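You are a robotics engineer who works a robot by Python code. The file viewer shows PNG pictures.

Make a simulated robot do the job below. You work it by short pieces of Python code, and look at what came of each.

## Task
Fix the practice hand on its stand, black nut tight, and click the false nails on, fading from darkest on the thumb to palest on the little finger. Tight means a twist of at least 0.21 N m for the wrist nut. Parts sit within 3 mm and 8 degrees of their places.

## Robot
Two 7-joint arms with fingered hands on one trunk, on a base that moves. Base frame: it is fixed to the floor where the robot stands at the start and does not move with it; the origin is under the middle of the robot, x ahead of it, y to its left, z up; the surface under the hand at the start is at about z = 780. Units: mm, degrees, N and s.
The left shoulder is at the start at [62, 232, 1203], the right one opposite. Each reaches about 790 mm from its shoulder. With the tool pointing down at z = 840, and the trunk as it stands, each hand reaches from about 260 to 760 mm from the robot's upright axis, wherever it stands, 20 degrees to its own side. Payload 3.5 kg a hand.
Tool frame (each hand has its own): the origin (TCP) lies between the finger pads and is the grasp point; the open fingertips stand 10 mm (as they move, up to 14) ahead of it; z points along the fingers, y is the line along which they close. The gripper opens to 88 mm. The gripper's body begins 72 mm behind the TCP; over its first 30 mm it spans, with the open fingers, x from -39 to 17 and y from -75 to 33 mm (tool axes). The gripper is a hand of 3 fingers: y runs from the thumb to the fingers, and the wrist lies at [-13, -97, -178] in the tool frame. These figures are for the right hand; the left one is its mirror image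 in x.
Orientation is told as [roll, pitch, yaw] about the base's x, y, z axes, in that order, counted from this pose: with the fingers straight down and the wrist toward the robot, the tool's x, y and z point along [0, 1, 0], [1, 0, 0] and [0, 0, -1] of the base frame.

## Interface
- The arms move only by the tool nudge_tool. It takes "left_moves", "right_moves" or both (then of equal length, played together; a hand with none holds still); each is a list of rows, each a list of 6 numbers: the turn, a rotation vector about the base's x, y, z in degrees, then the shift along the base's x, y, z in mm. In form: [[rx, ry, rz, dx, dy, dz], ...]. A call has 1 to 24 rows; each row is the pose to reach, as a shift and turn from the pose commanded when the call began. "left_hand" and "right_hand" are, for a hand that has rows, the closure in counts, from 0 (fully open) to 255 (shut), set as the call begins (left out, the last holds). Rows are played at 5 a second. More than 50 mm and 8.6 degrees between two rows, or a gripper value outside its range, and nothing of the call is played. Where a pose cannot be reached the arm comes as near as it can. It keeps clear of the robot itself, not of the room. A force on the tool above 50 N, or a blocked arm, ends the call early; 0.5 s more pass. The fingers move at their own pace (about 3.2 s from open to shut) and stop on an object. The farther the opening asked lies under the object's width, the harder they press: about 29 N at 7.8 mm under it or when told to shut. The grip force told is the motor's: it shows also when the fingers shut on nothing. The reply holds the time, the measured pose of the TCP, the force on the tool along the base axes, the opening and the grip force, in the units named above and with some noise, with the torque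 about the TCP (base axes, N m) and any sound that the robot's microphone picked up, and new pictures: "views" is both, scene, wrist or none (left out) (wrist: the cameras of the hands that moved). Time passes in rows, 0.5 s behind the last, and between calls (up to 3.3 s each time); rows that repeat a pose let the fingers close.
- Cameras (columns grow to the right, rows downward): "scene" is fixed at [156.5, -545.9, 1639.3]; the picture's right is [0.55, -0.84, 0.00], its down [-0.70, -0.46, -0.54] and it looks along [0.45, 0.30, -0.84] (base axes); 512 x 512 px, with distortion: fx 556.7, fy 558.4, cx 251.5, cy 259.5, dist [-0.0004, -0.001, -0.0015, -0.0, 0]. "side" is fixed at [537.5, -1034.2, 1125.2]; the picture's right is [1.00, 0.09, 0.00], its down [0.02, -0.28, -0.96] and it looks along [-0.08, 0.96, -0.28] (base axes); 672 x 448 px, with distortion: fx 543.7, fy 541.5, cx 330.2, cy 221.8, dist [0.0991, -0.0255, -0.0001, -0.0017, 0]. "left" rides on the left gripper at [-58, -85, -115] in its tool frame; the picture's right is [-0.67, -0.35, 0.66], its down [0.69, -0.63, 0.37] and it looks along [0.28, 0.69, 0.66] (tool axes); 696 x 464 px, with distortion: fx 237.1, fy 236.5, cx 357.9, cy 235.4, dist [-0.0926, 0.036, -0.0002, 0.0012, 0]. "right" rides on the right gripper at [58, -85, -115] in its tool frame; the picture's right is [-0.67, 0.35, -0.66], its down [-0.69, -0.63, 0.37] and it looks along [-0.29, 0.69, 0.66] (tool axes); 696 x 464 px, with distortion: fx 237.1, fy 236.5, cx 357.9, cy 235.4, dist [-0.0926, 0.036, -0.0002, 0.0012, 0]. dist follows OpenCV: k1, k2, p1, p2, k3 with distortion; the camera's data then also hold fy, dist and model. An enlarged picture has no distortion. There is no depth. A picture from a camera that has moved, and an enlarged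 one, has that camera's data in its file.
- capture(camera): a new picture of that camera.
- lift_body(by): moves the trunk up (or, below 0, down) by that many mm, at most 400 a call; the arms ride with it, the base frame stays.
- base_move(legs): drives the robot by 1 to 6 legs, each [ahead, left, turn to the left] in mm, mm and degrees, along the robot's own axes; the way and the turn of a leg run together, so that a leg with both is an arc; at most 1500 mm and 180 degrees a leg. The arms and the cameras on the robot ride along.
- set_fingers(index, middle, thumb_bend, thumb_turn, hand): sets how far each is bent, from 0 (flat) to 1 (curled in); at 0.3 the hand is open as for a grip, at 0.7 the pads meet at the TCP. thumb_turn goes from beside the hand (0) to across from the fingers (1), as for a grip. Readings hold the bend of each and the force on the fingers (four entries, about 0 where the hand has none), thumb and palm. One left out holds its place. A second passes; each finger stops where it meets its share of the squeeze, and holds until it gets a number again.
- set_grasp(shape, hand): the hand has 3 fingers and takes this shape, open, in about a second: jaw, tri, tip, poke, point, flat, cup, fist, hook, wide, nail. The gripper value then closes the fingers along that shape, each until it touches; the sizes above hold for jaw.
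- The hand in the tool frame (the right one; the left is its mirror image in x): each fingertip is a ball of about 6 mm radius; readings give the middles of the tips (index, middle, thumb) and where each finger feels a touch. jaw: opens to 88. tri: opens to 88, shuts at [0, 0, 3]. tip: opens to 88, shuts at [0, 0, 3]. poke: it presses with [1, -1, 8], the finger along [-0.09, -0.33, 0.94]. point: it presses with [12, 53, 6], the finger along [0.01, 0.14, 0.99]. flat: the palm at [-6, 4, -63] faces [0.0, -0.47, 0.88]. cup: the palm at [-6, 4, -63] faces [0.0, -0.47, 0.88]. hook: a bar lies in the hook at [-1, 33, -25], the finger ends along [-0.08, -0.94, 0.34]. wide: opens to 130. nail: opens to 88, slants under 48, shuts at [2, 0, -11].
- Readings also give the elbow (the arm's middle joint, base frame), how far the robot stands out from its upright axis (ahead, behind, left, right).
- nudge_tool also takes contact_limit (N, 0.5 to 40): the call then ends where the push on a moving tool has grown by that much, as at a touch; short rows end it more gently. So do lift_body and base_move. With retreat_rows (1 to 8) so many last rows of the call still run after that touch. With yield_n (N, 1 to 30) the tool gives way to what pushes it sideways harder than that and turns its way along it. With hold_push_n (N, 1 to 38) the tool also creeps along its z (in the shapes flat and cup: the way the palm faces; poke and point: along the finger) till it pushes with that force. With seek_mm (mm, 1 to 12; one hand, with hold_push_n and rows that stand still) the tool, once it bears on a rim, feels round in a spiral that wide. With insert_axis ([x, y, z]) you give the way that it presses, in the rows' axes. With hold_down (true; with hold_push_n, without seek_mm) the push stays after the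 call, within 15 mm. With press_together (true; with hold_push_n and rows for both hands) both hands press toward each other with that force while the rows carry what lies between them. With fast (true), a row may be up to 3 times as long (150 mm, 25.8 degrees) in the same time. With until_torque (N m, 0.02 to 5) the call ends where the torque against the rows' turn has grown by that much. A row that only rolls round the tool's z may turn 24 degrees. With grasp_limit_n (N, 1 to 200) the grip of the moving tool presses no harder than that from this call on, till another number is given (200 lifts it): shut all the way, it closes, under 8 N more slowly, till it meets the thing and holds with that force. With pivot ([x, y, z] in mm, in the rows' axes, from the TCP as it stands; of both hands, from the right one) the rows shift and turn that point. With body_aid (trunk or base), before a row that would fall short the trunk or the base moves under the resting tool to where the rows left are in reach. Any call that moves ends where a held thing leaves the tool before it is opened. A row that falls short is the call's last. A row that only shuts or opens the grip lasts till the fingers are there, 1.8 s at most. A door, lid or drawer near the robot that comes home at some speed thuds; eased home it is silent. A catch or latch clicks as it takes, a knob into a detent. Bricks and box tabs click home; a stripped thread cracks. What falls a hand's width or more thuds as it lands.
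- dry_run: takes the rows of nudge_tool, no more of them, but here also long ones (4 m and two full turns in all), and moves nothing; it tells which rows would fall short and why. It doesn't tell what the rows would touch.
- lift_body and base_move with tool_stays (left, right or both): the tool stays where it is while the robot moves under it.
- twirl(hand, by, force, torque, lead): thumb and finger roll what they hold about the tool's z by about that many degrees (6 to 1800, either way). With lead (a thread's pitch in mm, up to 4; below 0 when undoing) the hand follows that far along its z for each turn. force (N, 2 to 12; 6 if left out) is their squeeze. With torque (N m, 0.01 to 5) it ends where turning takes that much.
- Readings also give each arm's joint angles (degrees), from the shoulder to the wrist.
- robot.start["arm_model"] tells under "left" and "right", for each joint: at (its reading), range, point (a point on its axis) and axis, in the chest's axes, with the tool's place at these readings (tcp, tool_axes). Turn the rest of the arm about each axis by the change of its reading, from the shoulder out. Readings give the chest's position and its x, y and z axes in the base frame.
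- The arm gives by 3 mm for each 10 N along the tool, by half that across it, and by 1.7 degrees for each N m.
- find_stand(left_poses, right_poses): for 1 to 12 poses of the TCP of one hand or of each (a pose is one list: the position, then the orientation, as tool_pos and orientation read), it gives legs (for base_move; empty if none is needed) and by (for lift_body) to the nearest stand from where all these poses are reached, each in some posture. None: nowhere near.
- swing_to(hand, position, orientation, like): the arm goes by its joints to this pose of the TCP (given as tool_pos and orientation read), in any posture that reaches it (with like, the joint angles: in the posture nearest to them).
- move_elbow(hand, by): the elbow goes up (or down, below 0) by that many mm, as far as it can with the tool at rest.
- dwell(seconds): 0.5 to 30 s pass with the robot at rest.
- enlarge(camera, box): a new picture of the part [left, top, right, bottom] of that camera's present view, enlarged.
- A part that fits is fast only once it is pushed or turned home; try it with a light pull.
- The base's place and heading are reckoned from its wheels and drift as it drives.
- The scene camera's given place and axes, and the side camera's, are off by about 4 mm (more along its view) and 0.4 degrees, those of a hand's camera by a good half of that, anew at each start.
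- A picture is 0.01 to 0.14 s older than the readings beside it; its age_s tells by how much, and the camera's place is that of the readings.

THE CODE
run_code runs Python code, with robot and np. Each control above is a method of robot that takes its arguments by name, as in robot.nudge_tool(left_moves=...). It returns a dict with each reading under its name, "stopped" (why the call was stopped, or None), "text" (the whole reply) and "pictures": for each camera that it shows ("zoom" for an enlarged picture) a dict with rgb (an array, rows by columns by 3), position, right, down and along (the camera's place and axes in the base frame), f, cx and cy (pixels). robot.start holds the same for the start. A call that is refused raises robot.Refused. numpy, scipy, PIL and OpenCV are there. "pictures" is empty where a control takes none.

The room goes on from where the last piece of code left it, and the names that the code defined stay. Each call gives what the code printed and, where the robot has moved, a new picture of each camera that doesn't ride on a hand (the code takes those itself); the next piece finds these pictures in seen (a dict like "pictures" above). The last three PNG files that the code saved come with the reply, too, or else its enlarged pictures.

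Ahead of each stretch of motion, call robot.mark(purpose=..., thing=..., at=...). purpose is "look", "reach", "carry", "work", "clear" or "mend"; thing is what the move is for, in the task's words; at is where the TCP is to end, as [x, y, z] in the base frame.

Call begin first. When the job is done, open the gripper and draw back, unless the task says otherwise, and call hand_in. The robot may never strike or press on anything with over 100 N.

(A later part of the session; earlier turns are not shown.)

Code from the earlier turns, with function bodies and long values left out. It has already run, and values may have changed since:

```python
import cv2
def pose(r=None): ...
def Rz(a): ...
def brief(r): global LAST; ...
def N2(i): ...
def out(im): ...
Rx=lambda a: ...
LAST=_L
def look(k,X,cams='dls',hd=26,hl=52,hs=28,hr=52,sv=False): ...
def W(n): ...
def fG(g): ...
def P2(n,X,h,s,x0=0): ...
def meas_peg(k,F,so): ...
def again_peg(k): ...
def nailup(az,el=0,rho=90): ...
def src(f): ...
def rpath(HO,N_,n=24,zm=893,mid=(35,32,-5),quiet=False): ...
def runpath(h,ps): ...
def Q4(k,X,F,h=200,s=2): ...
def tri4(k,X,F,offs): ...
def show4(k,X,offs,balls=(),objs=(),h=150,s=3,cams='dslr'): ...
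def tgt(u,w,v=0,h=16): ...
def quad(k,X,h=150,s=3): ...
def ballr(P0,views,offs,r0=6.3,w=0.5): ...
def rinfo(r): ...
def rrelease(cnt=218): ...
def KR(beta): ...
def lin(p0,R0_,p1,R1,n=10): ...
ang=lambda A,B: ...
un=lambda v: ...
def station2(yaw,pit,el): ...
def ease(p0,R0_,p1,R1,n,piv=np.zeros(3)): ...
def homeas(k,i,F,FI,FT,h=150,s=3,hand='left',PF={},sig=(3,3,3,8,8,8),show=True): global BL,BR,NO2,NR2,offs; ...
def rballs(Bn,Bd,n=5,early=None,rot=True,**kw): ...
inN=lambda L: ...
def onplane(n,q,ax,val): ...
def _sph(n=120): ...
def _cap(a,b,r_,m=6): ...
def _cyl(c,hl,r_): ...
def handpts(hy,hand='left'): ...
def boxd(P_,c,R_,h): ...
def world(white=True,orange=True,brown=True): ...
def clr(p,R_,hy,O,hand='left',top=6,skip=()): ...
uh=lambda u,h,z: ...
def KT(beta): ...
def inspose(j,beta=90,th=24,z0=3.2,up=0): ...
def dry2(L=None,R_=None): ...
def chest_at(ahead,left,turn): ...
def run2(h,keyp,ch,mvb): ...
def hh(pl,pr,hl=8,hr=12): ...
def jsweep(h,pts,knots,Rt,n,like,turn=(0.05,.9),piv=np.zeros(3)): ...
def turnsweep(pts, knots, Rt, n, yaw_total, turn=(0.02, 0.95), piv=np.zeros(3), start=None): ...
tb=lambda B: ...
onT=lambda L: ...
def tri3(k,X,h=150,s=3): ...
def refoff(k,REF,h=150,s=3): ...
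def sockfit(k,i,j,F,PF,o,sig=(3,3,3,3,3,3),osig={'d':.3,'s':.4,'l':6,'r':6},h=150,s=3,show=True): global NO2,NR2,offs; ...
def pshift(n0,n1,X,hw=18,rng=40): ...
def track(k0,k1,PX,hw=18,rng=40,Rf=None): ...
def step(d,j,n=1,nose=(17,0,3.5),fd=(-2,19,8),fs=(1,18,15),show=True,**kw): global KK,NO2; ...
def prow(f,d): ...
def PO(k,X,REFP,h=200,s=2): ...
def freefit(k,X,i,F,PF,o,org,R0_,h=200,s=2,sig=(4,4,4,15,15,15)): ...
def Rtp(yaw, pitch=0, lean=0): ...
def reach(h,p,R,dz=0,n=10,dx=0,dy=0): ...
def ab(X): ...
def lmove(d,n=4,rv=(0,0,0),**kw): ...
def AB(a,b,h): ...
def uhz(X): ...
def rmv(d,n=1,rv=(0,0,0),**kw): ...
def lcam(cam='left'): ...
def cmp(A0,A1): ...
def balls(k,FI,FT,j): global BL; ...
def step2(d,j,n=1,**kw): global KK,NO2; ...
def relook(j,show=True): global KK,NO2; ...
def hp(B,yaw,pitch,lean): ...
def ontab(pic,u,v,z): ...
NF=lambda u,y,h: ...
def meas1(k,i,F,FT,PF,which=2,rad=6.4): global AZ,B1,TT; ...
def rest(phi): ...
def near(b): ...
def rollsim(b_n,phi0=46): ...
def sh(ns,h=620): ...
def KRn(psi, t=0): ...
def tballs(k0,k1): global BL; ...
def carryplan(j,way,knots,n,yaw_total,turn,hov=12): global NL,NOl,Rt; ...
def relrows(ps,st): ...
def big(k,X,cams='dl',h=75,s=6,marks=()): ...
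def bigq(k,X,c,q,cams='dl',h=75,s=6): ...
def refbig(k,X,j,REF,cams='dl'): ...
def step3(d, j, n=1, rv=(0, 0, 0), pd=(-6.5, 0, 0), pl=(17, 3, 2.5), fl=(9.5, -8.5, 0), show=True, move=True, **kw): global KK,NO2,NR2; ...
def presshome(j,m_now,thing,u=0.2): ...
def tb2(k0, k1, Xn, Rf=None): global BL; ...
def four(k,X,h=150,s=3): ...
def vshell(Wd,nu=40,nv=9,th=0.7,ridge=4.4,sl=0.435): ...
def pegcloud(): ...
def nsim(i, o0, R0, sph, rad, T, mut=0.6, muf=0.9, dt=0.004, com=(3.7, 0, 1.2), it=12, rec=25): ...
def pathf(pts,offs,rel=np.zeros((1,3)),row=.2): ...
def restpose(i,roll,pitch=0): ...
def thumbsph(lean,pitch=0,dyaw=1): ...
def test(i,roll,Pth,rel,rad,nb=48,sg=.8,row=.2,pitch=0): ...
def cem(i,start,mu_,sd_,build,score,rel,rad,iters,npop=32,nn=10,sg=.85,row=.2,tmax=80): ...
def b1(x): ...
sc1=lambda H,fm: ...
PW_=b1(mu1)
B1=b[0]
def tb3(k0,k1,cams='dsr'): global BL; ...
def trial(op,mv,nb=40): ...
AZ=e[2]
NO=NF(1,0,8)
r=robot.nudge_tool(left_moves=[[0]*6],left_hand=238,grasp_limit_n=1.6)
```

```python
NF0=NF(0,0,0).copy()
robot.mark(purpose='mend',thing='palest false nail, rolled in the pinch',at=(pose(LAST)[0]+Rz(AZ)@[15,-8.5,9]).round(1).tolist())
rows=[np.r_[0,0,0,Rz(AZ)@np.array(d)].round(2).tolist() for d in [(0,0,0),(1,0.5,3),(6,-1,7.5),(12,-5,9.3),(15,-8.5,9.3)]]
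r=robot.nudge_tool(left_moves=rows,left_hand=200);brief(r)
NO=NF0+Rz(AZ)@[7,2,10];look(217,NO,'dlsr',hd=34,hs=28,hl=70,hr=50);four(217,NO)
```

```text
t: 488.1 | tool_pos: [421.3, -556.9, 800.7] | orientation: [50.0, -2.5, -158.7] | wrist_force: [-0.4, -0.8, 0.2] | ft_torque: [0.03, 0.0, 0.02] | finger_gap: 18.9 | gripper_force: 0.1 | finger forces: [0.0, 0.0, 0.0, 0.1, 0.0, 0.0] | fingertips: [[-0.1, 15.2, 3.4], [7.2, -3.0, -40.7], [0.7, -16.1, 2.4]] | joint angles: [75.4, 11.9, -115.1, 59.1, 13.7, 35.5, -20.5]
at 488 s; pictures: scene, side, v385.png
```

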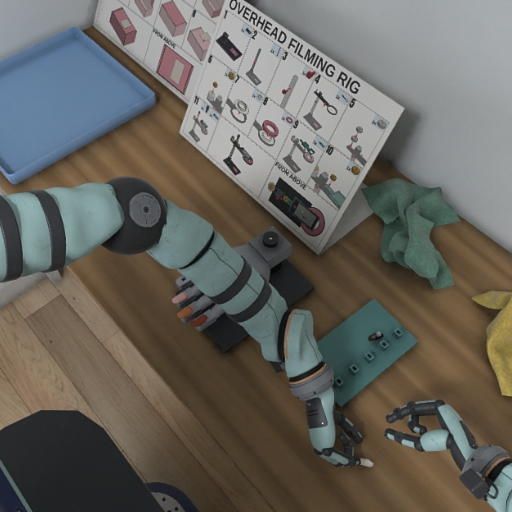

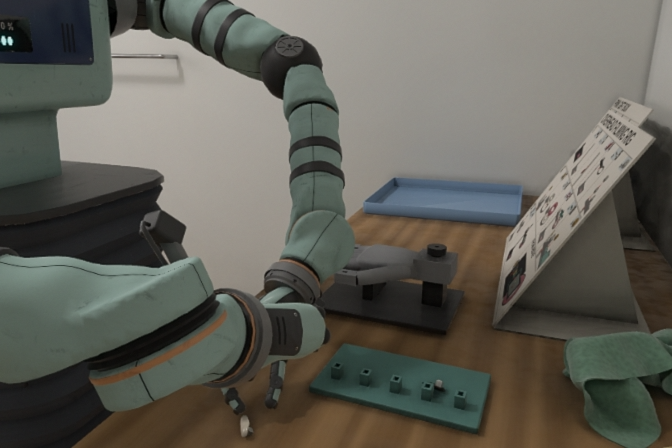

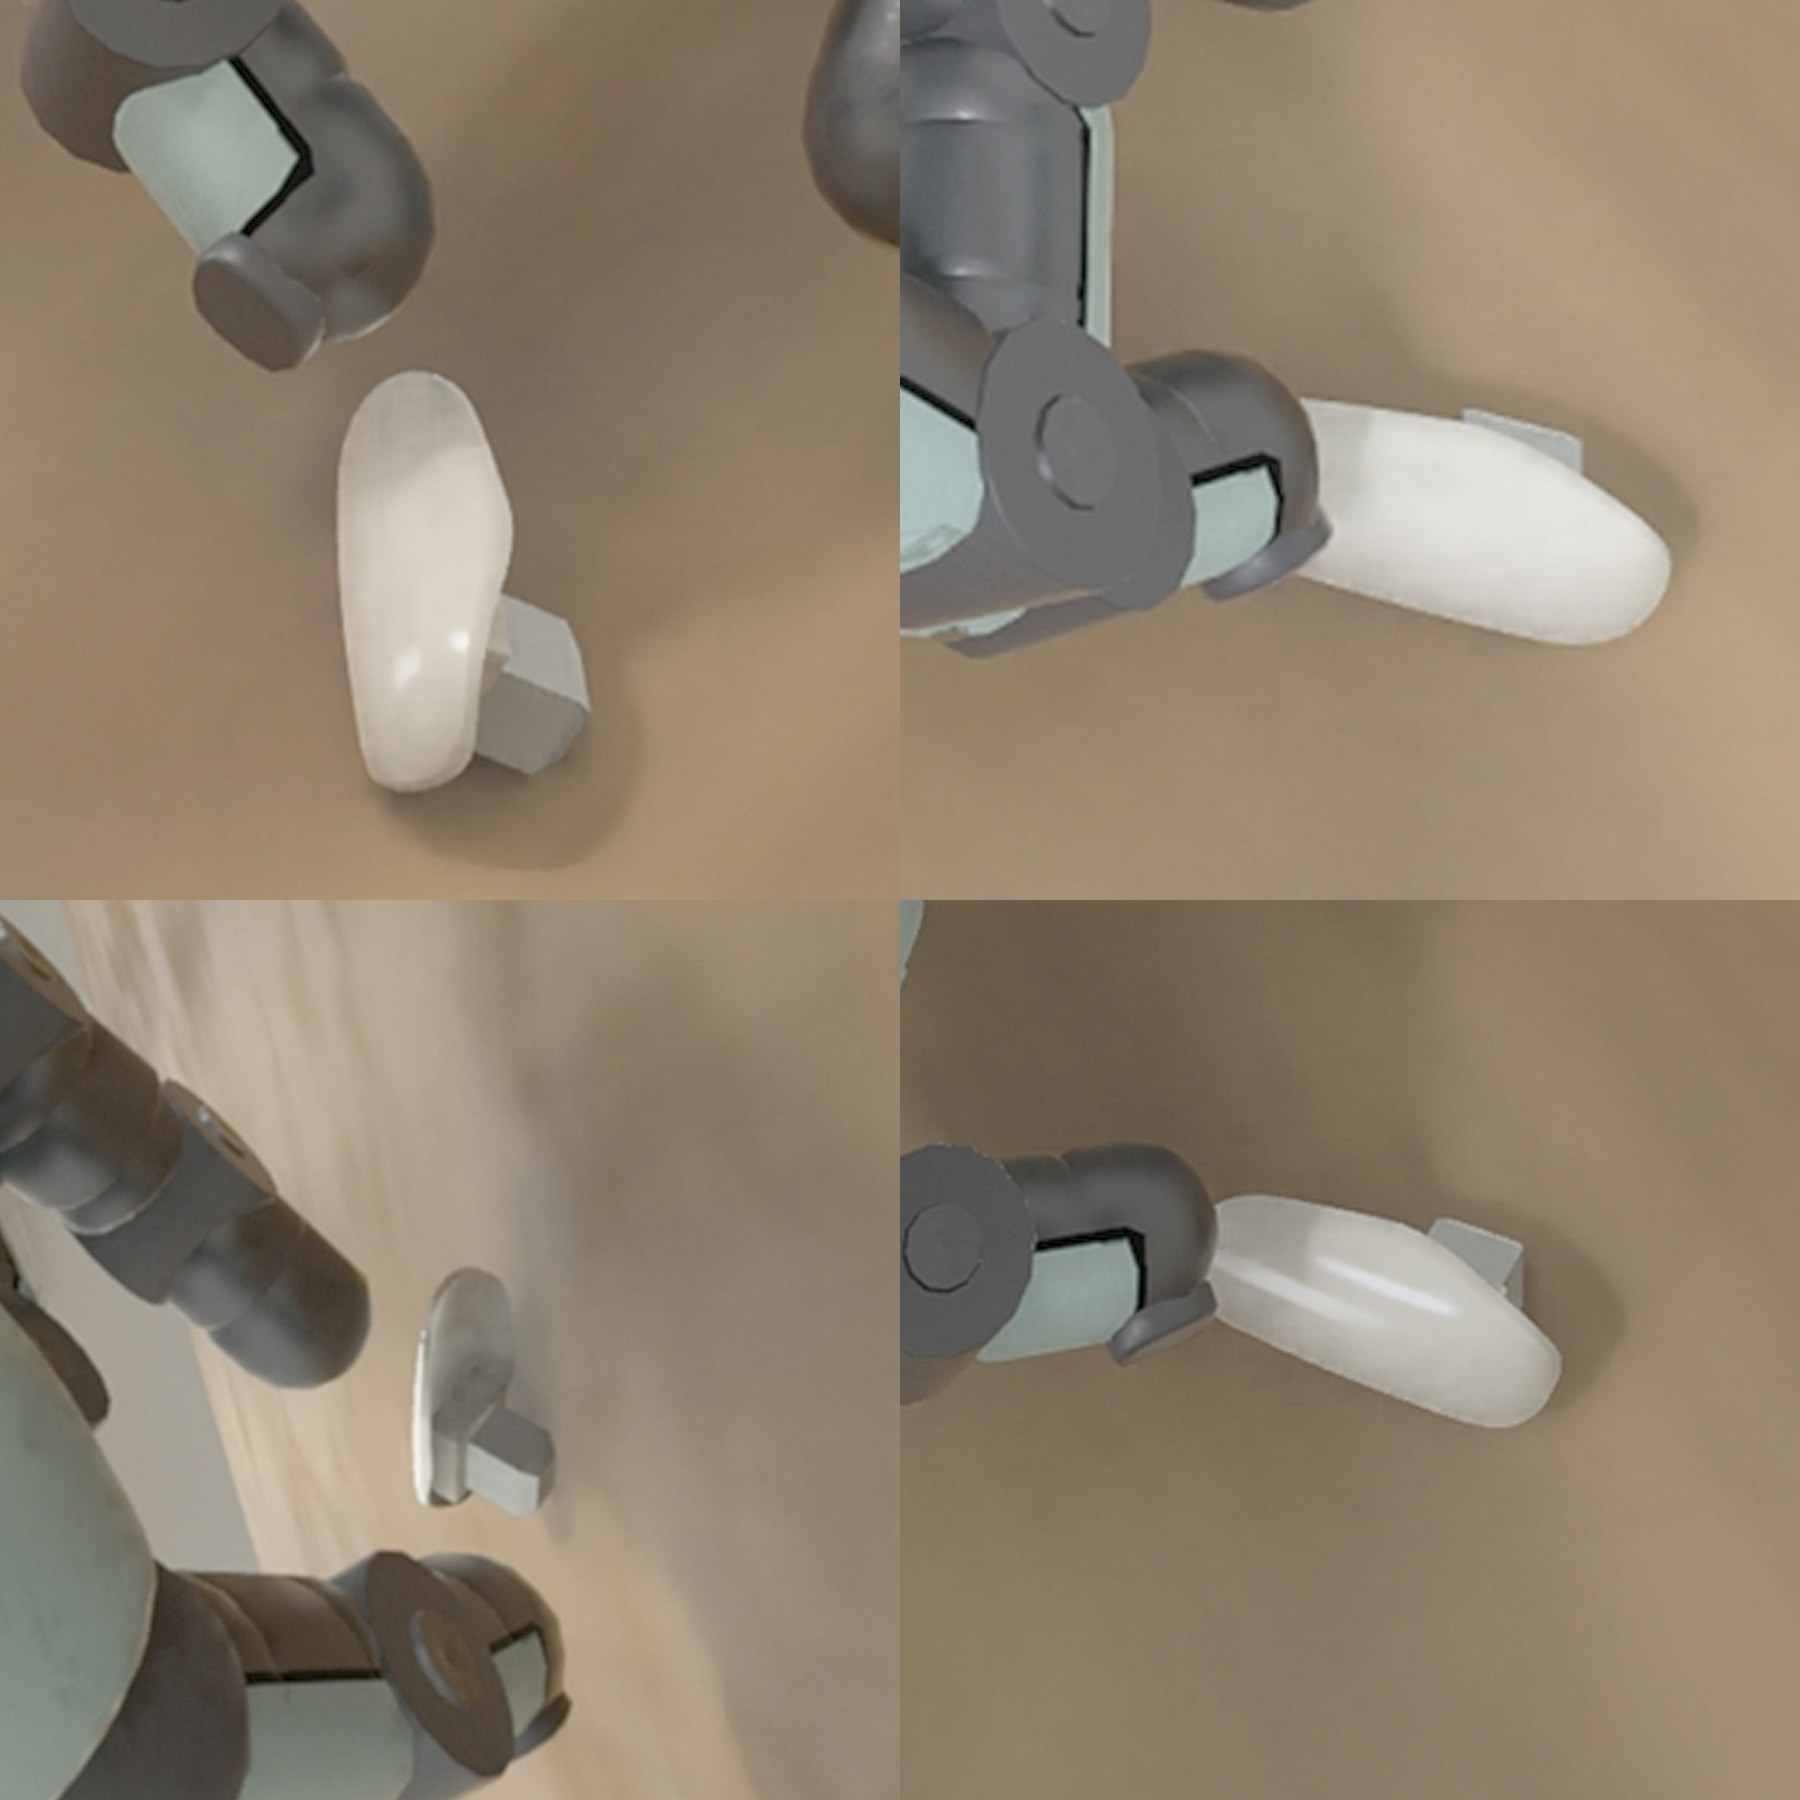

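```python
NO2=NF0+Rz(AZ)@[-2,3,4.5];NR2=Rz(104)@Rx(-57)
F={'d':[(415,371),(380,384),(350,420),(338,470),(338,550),(347,650),(360,740),(375,778),(410,791),(450,783),(472,758),(448,377),(475,410),(497,470),(512,520)],
   's':[(1310,399),(1390,408),(1460,421),(1600,488),(1650,525),(1670,565),(1655,610),(1615,639),(1560,644),(1480,627),(1390,601),(1310,578)],
   'r':[(1225,1202),(1255,1194),(1320,1202),(1390,1220),(1530,1315),(1560,1355),(1552,1395),(1525,1421),(1490,1426),(1420,1405),(1320,1366),(1225,1322)],
   'l':[(468,1267),(445,1280),(428,1315),(417,1380),(413,1450),(420,1500),(445,1506),(497,1280),(511,1320),(513,1365)]}
PF={'d':[(535,606),(567,622),(580,655),(590,710),(568,752),(530,773),(500,761)],'s':[(1470,409),(1525,422),(1581,441)],'r':[(1442,1218),(1483,1230),(1521,1245),(1526,1288)],'l':[(545,1432),(553,1465),(537,1506),(520,1515),(495,1503)]}
FI={'d':[(405,140),(427,180),(435,228),(422,280),(395,318),(357,338)],'s':[(1165,354),(1200,350),(1250,362),(1290,395),(1313,445),(1320,485)],'r':[(1125,1143),(1160,1146),(1192,1168),(1214,1210),(1218,1250)],'l':[(362,1275),(371,1315),(360,1355),(330,1383),(295,1388),(260,1375)]}
meas1(217,1,F,FI,PF,which=0,rad=5.65)
def idxsph(lean,pitch=0,dyaw=0):
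    R=Rtp(90+dyaw,pitch,lean);t=np.radians(25)
    return np.array([[0,0,0],[0,6*np.sin(t),-6*np.cos(t)],[2.5,3.6,5.8],[-2.5,3.6,5.8],[0,3.6,6]])@R.T*[1,-1,1],[5.75,5.75,.6,.6,.6]
reli,radi=idxsph(-50,-2.5,111.3-AZ)
for d in ((0,0,0),(-.4,0,-.4),(-.8,0,-.8),(-.4,0,-1.2)):
    H,fm,of=test(1,56,np.r_[PW_,[[27.5,7.5,14]]]+d,reli,radi,nb=120,sg=.7);ok=np.abs(H[-1,:,3])<8
    print(d,ok.mean().round(2),np.median(H[-1][ok],0).round(0),np.unique(H[-1,~ok,3].round(-1),return_counts=True))
```

```text
nail [-0.12 -0.23 -0.08  2.09 -6.37  1.54] peg tip [ 0.54  0.01 -6.04] cost 64.9 {'d217_n': [0.9, 1.5], 's217_n': [1.5, -1.0], 'r217_n': [-12.8, -37.2], 'l217_n': [-10.2, 18.1]}
nail in left tool [-2.86 10.65 26.36] [-52.94 -47.26 -26.8 ]
nail in right tool [-80.35 -21.05  70.67] [-17.41 168.79 -45.67]
(np.float64(5.72), np.float64(0.44))
[ 417.88 -579.56  781.45] [-54.94  -2.18 110.18]
lowest 776.8907119035106 776.9410412104116 787.0762290601707
ball rel [17.99  4.28 17.97] in nail [18.49 -7.95 10.81]
(0, 0, 0) 0.69 [  3.   5.   6.   0.  29. -19.] (array([-50.,  50.,  60.]), array([ 1, 15, 21]))
(-0.4, 0, -0.4) 0.92 [  3.   5.   6.   0.  29. -18.] (array([50., 60.]), array([6, 4]))
(-0.8, 0, -0.8) 0.89 [ 4.  5.  6.  0. 29. -7.] (array([-60., -50., -40.,  50.,  60.]), array([1, 6, 2, 3, 1]))
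(-0.4, 0, -1.2) 0.89 [ 3.  5.  6.  0. 29. -7.] (array([-50.,  50.,  60.]), array([10,  2,  1]))
at 488 s; pictures: v386.png
```

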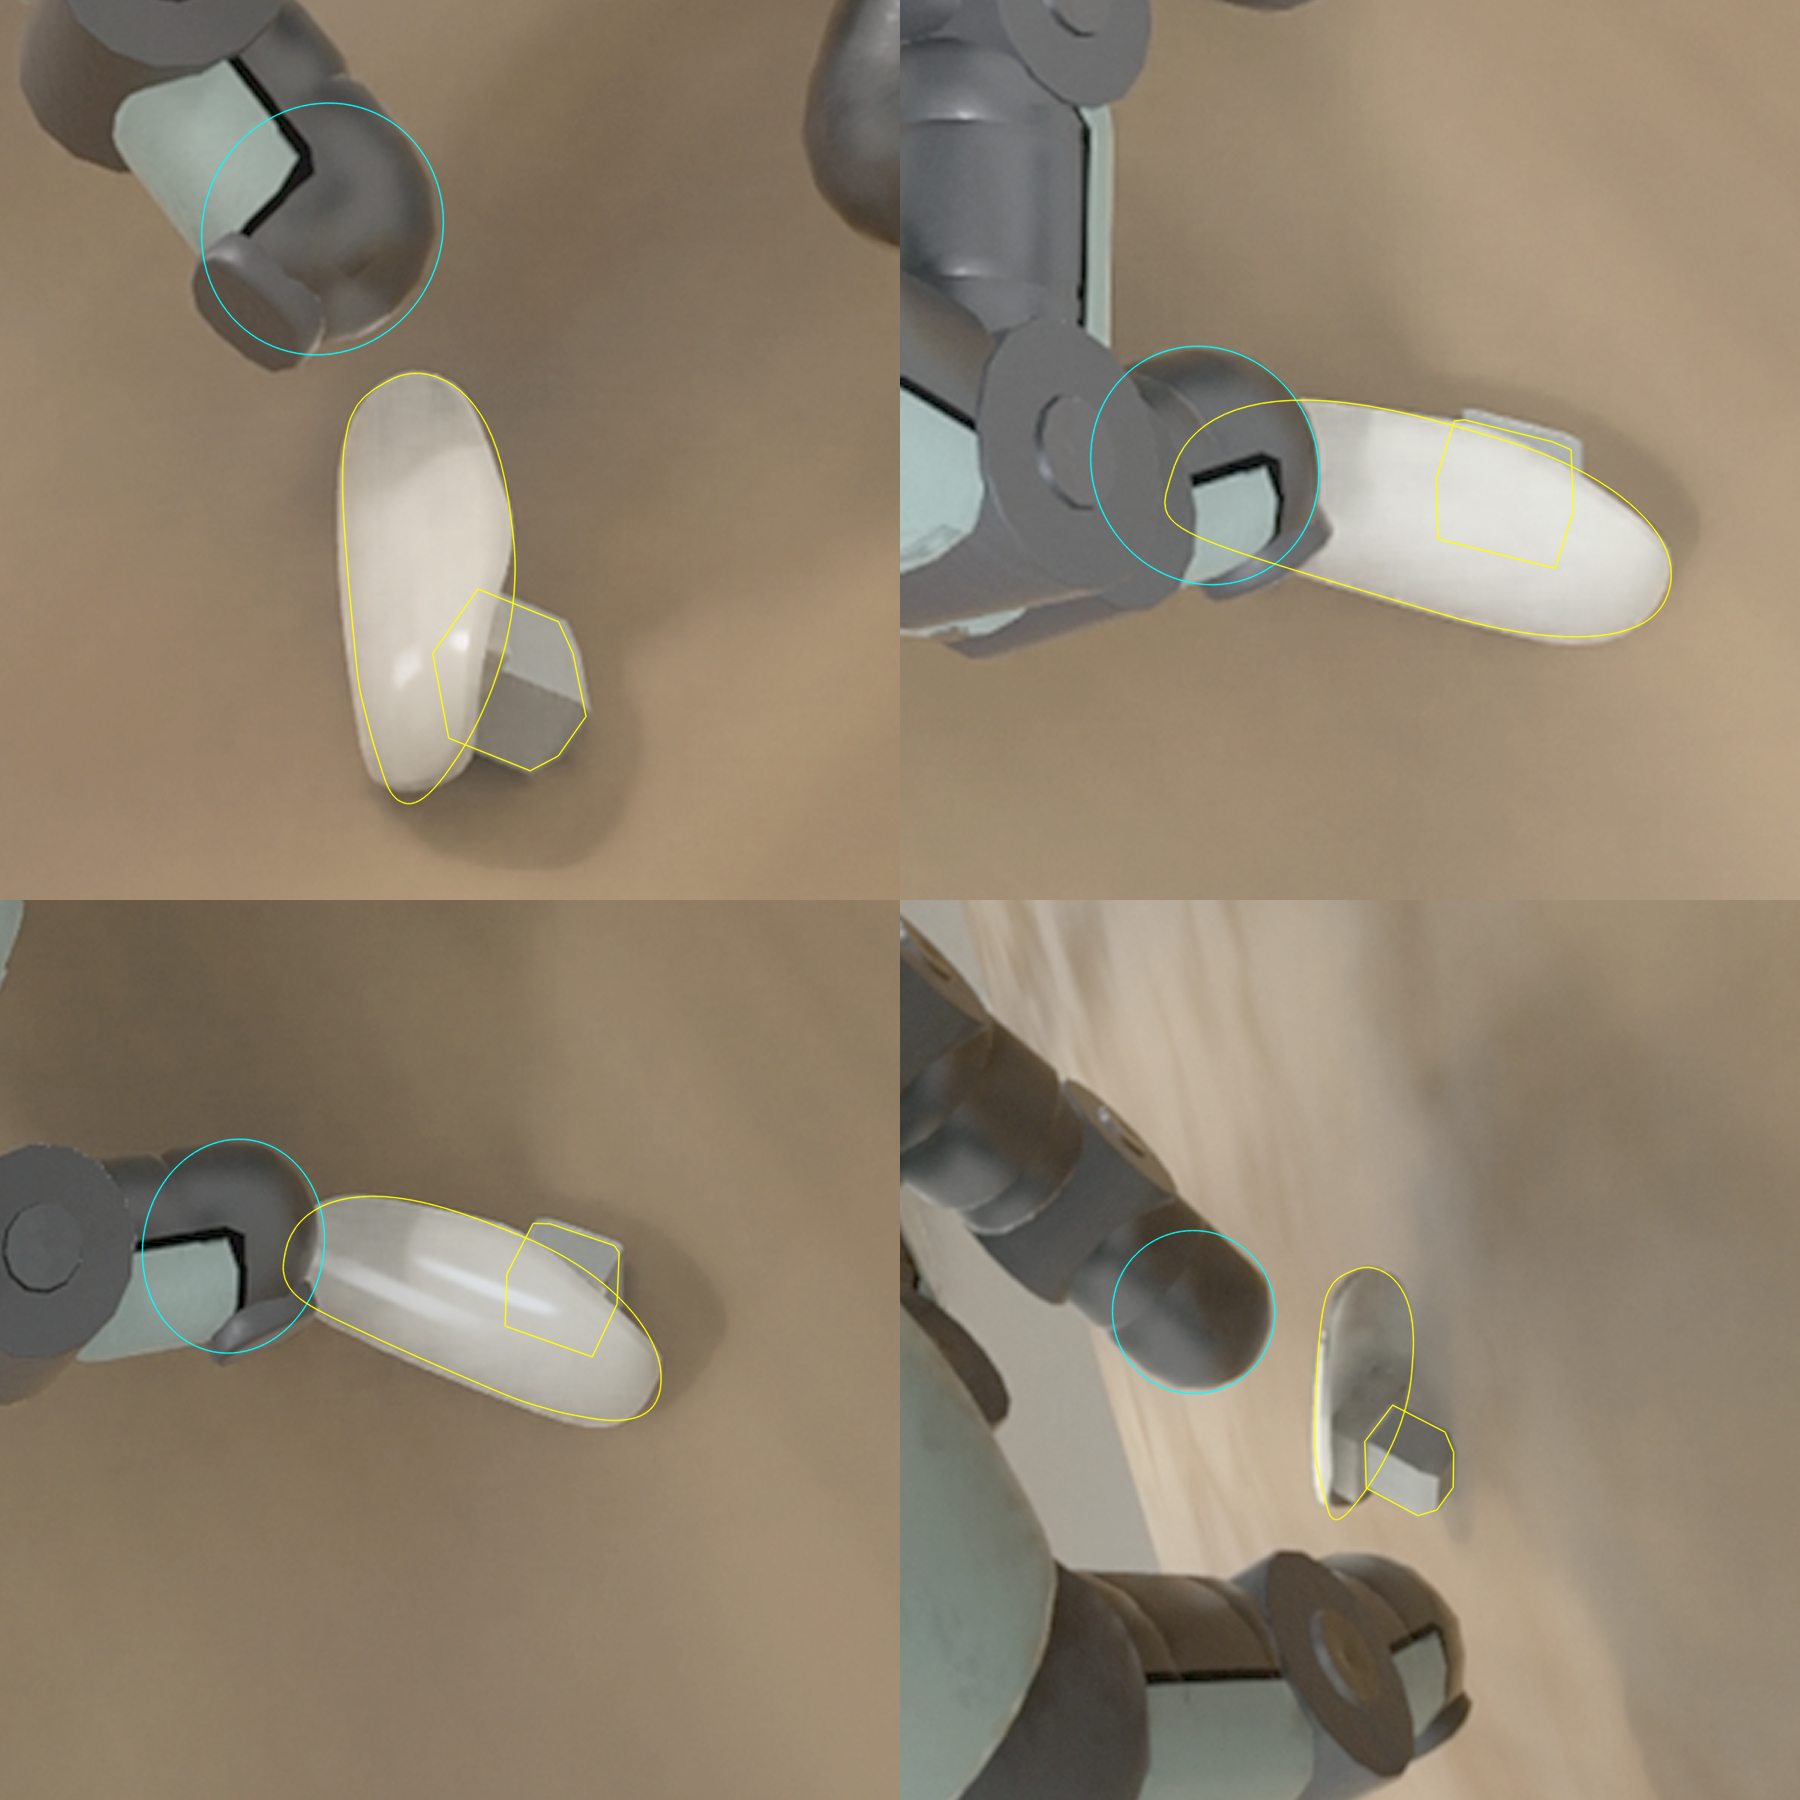

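```python
def sheet2(names,half=130,sz=450,nc=4,g=1.6):
    ims=[]
    for n in names:
        try: im=W(n)['rgb'];h,w=im.shape[:2];im=im[h//2-half:h//2+half,w//2-half:w//2+half]
        except Exception as e: im=np.zeros((32,32,3),np.uint8)
        im=cv2.resize(np.clip(im*g,0,255).astype(np.uint8),(sz,sz),interpolation=cv2.INTER_CUBIC);cv2.putText(im,n,(5,25),0,.8,(255,255,0),2);ims.append(im)
    while len(ims)%nc: ims.append(ims[0]*0)
    out(np.vstack([np.hstack(ims[i:i+nc]) for i in range(0,len(ims),nc)]))
sheet2([f'l{k}_n' for k in (62,63,64,65,66,67,68,69,70,120,121,122,123,126,127,128)])
sheet2([f'l{k}_n' for k in range(172,192)],sz=400,nc=5)
```

```text
at 488 s; pictures: v387.png, v388.png
```

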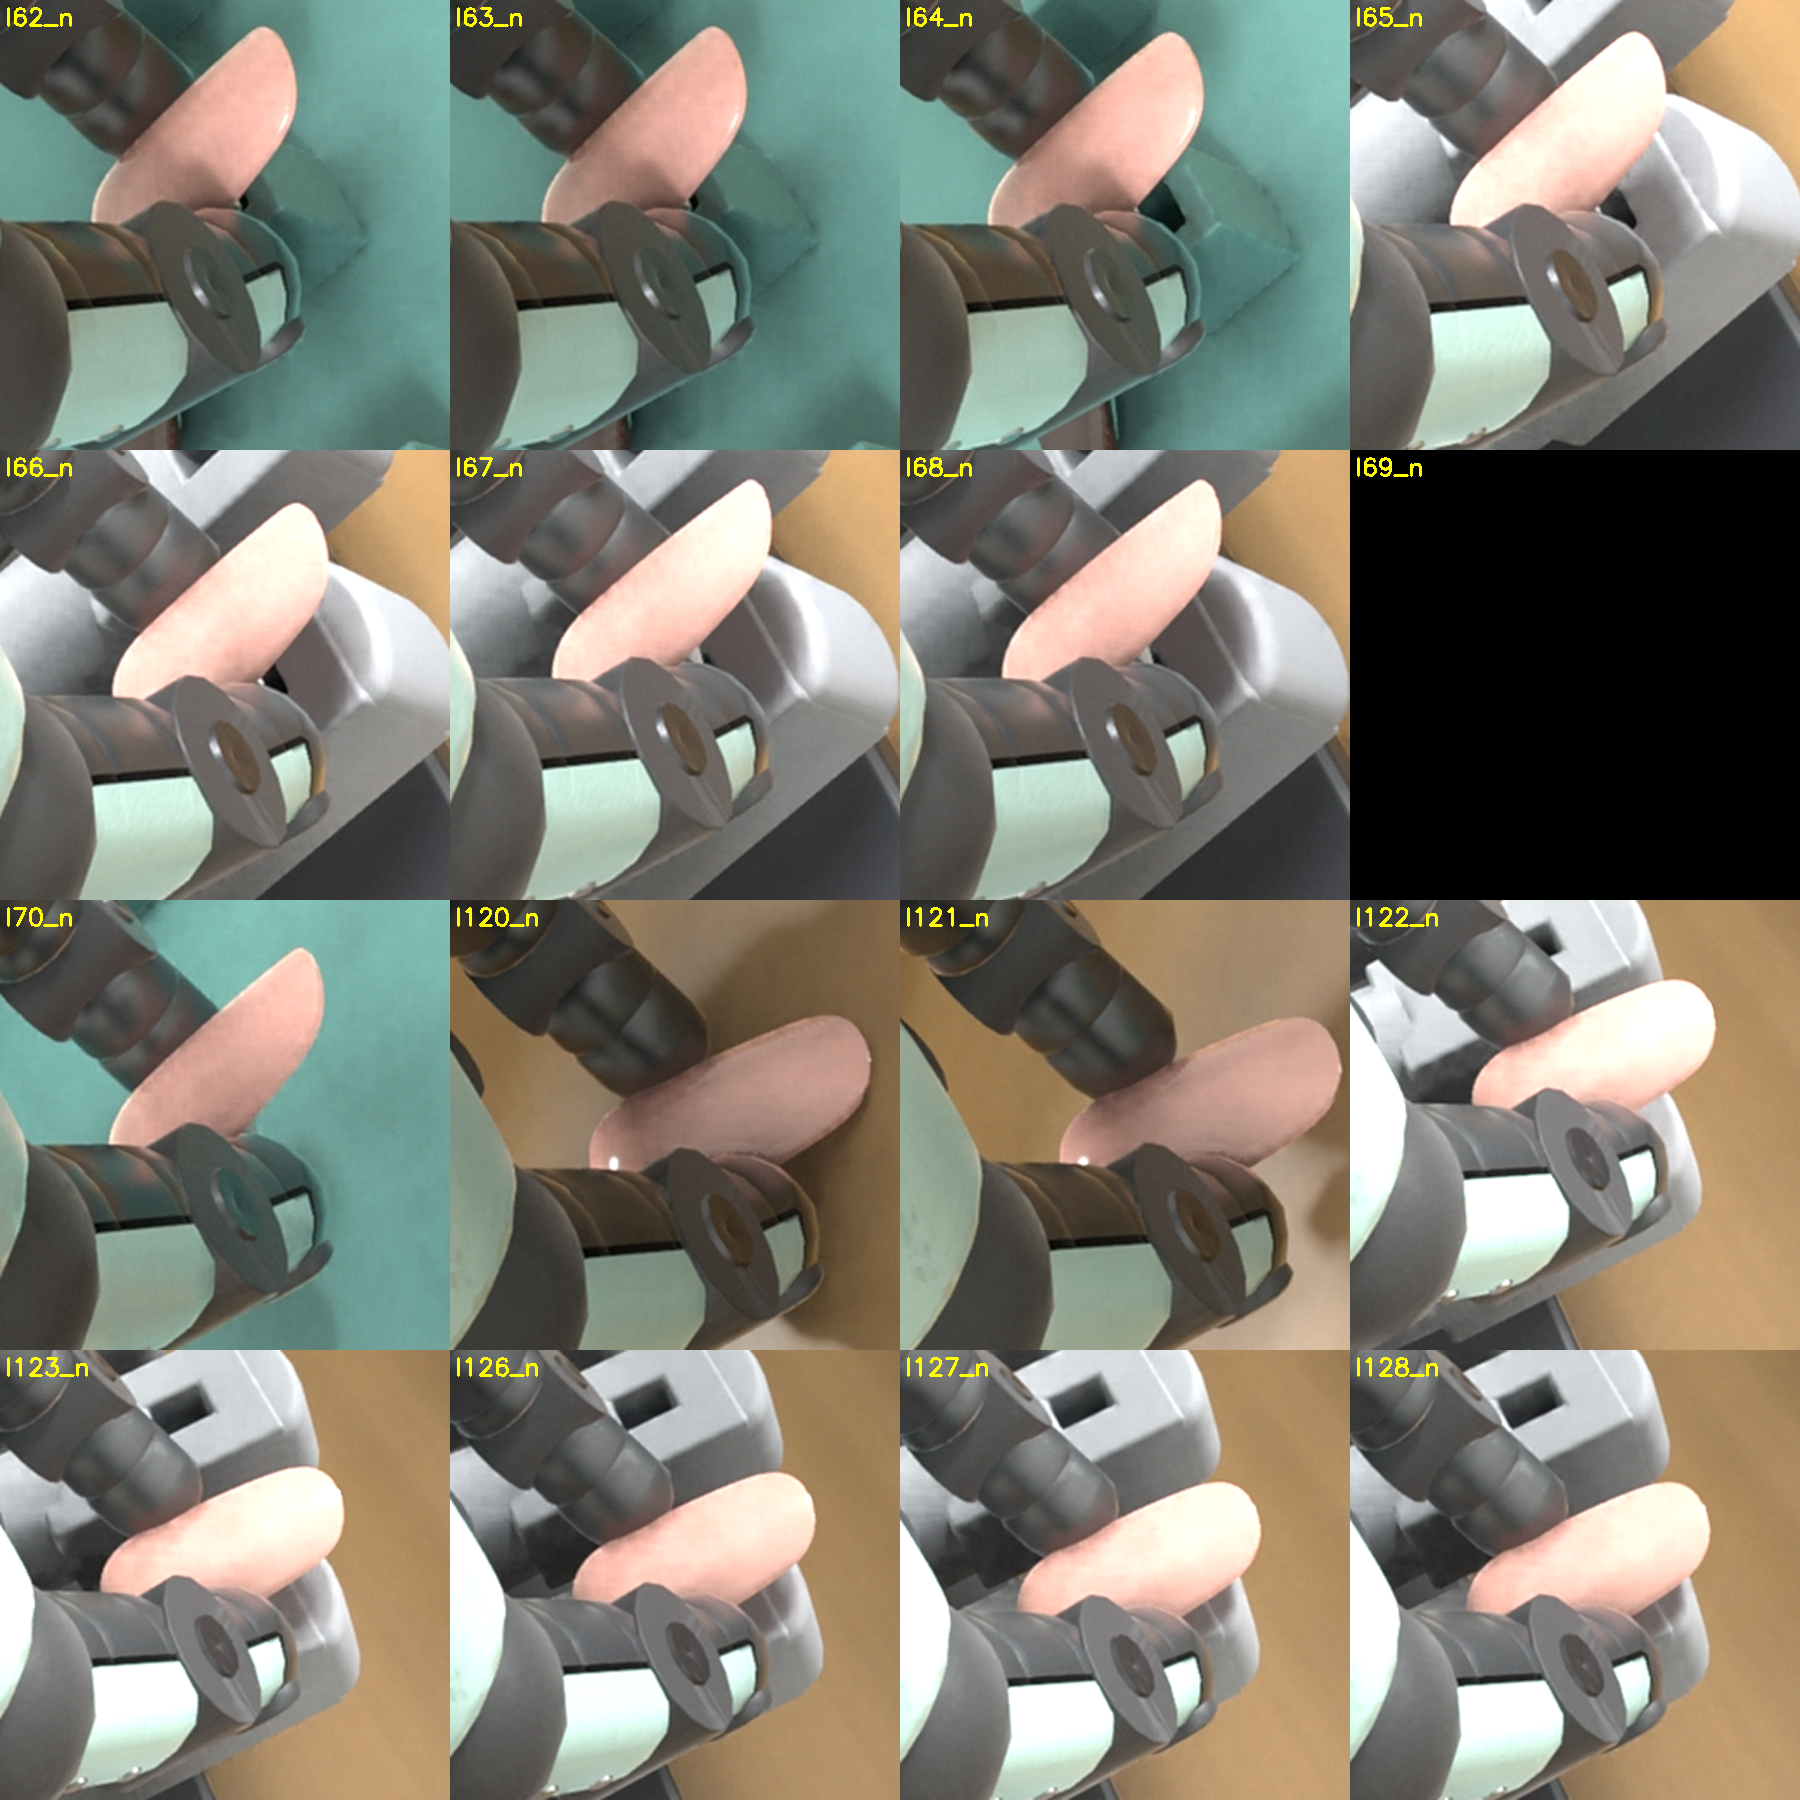

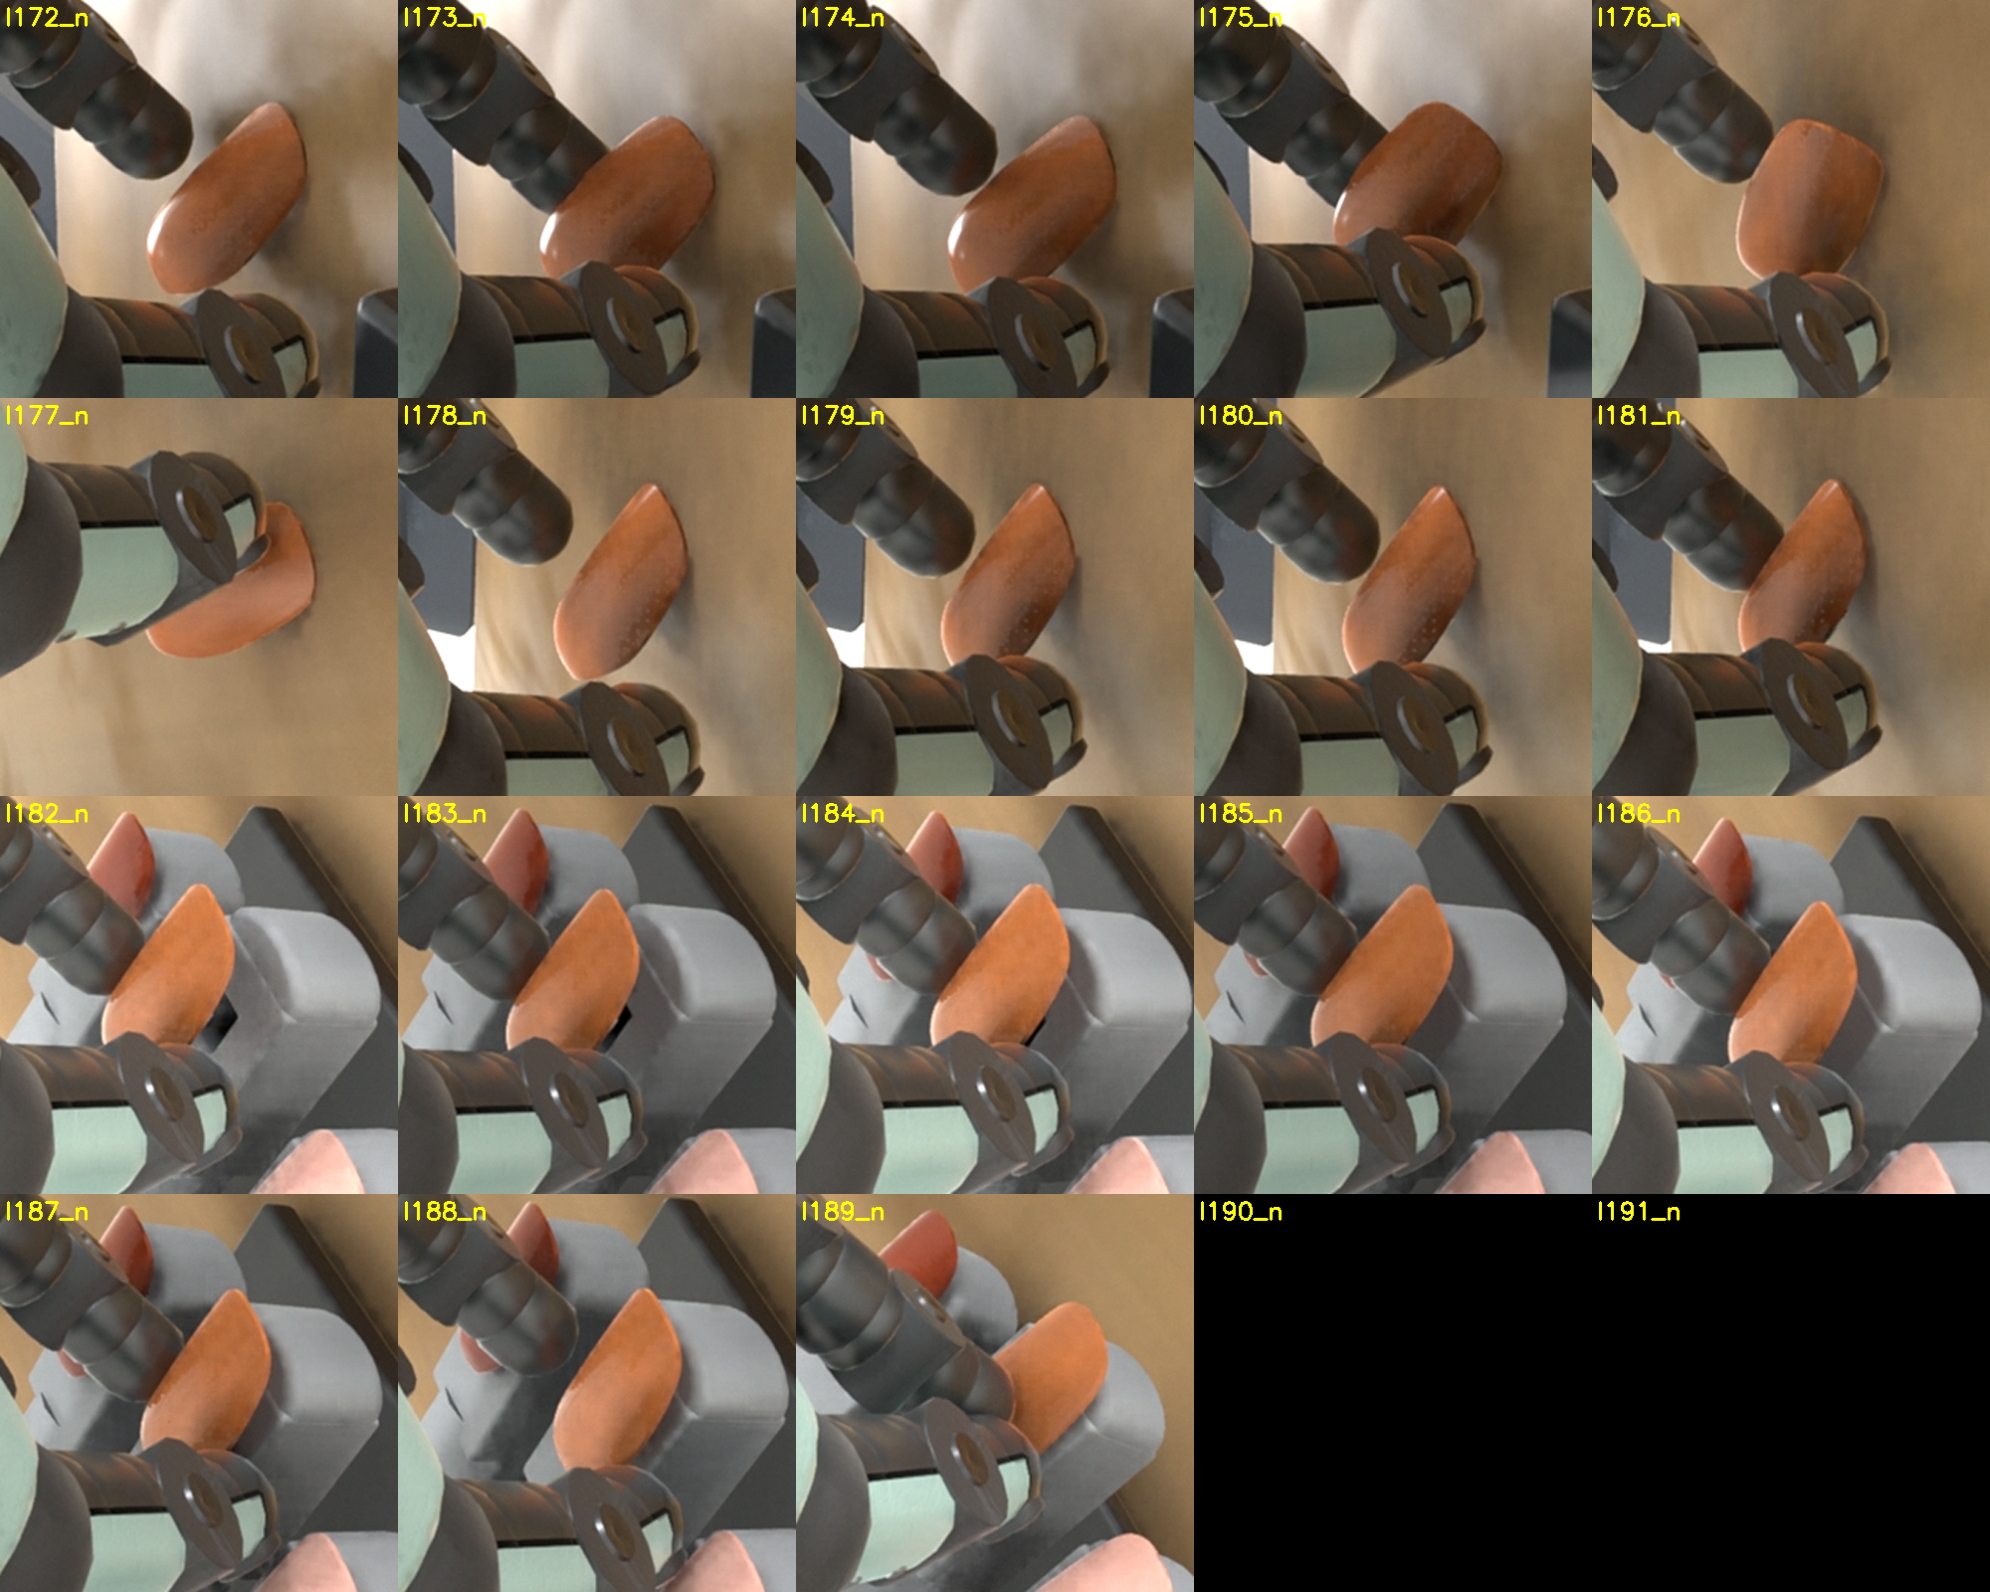

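```python
TT=776.9;Bn=(B1-NF(0,0,0))@Rz(AZ);p,R=pose(LAST);tbw=R@np.array([0,15.3,5.3]);M_=np.array([1,-1,1.])
Pth=(np.r_[PW_[1:],[[27.5,7.5,14]]]+[-.5,0,-.55])*M_
rows=[np.r_[0,0,0,Rz(AZ)@(q-Bn)].round(2).tolist() for q in Pth]
for q,a in (((27.5,3,18),4),((25,-5,18.5),10),((21,-13,18),16)):
    rows.append(np.r_[0,0,a,Rz(AZ)@(np.array(q)*M_-Bn)+tbw-Rz(a)@tbw].round(2).tolist())
r=robot.nudge_tool(left_moves=rows);brief(r)
NO=NF(10,-4,9);look(218,NO,'dlsr',hd=34,hs=28,hl=70,hr=50);four(218,NO)
```

```text
t: 490.6 | tool_pos: [409.7, -554.6, 800.4] | orientation: [49.7, -2.3, -142.7] | wrist_force: [0.4, -0.9, 0.0] | ft_torque: [-0.04, 0.01, 0.01] | finger_gap: 18.9 | gripper_force: 0.1 | finger forces: [0.1, 0.0, 0.0, 0.0, 0.1, 0.0] | fingertips: [[-0.1, 15.2, 3.4], [7.2, -3.0, -40.7], [0.7, -16.1, 2.4]] | joint angles: [65.0, 18.7, -99.4, 75.2, 23.4, 5.1, -21.8]
at 491 s; pictures: scene, side, v389.png
```

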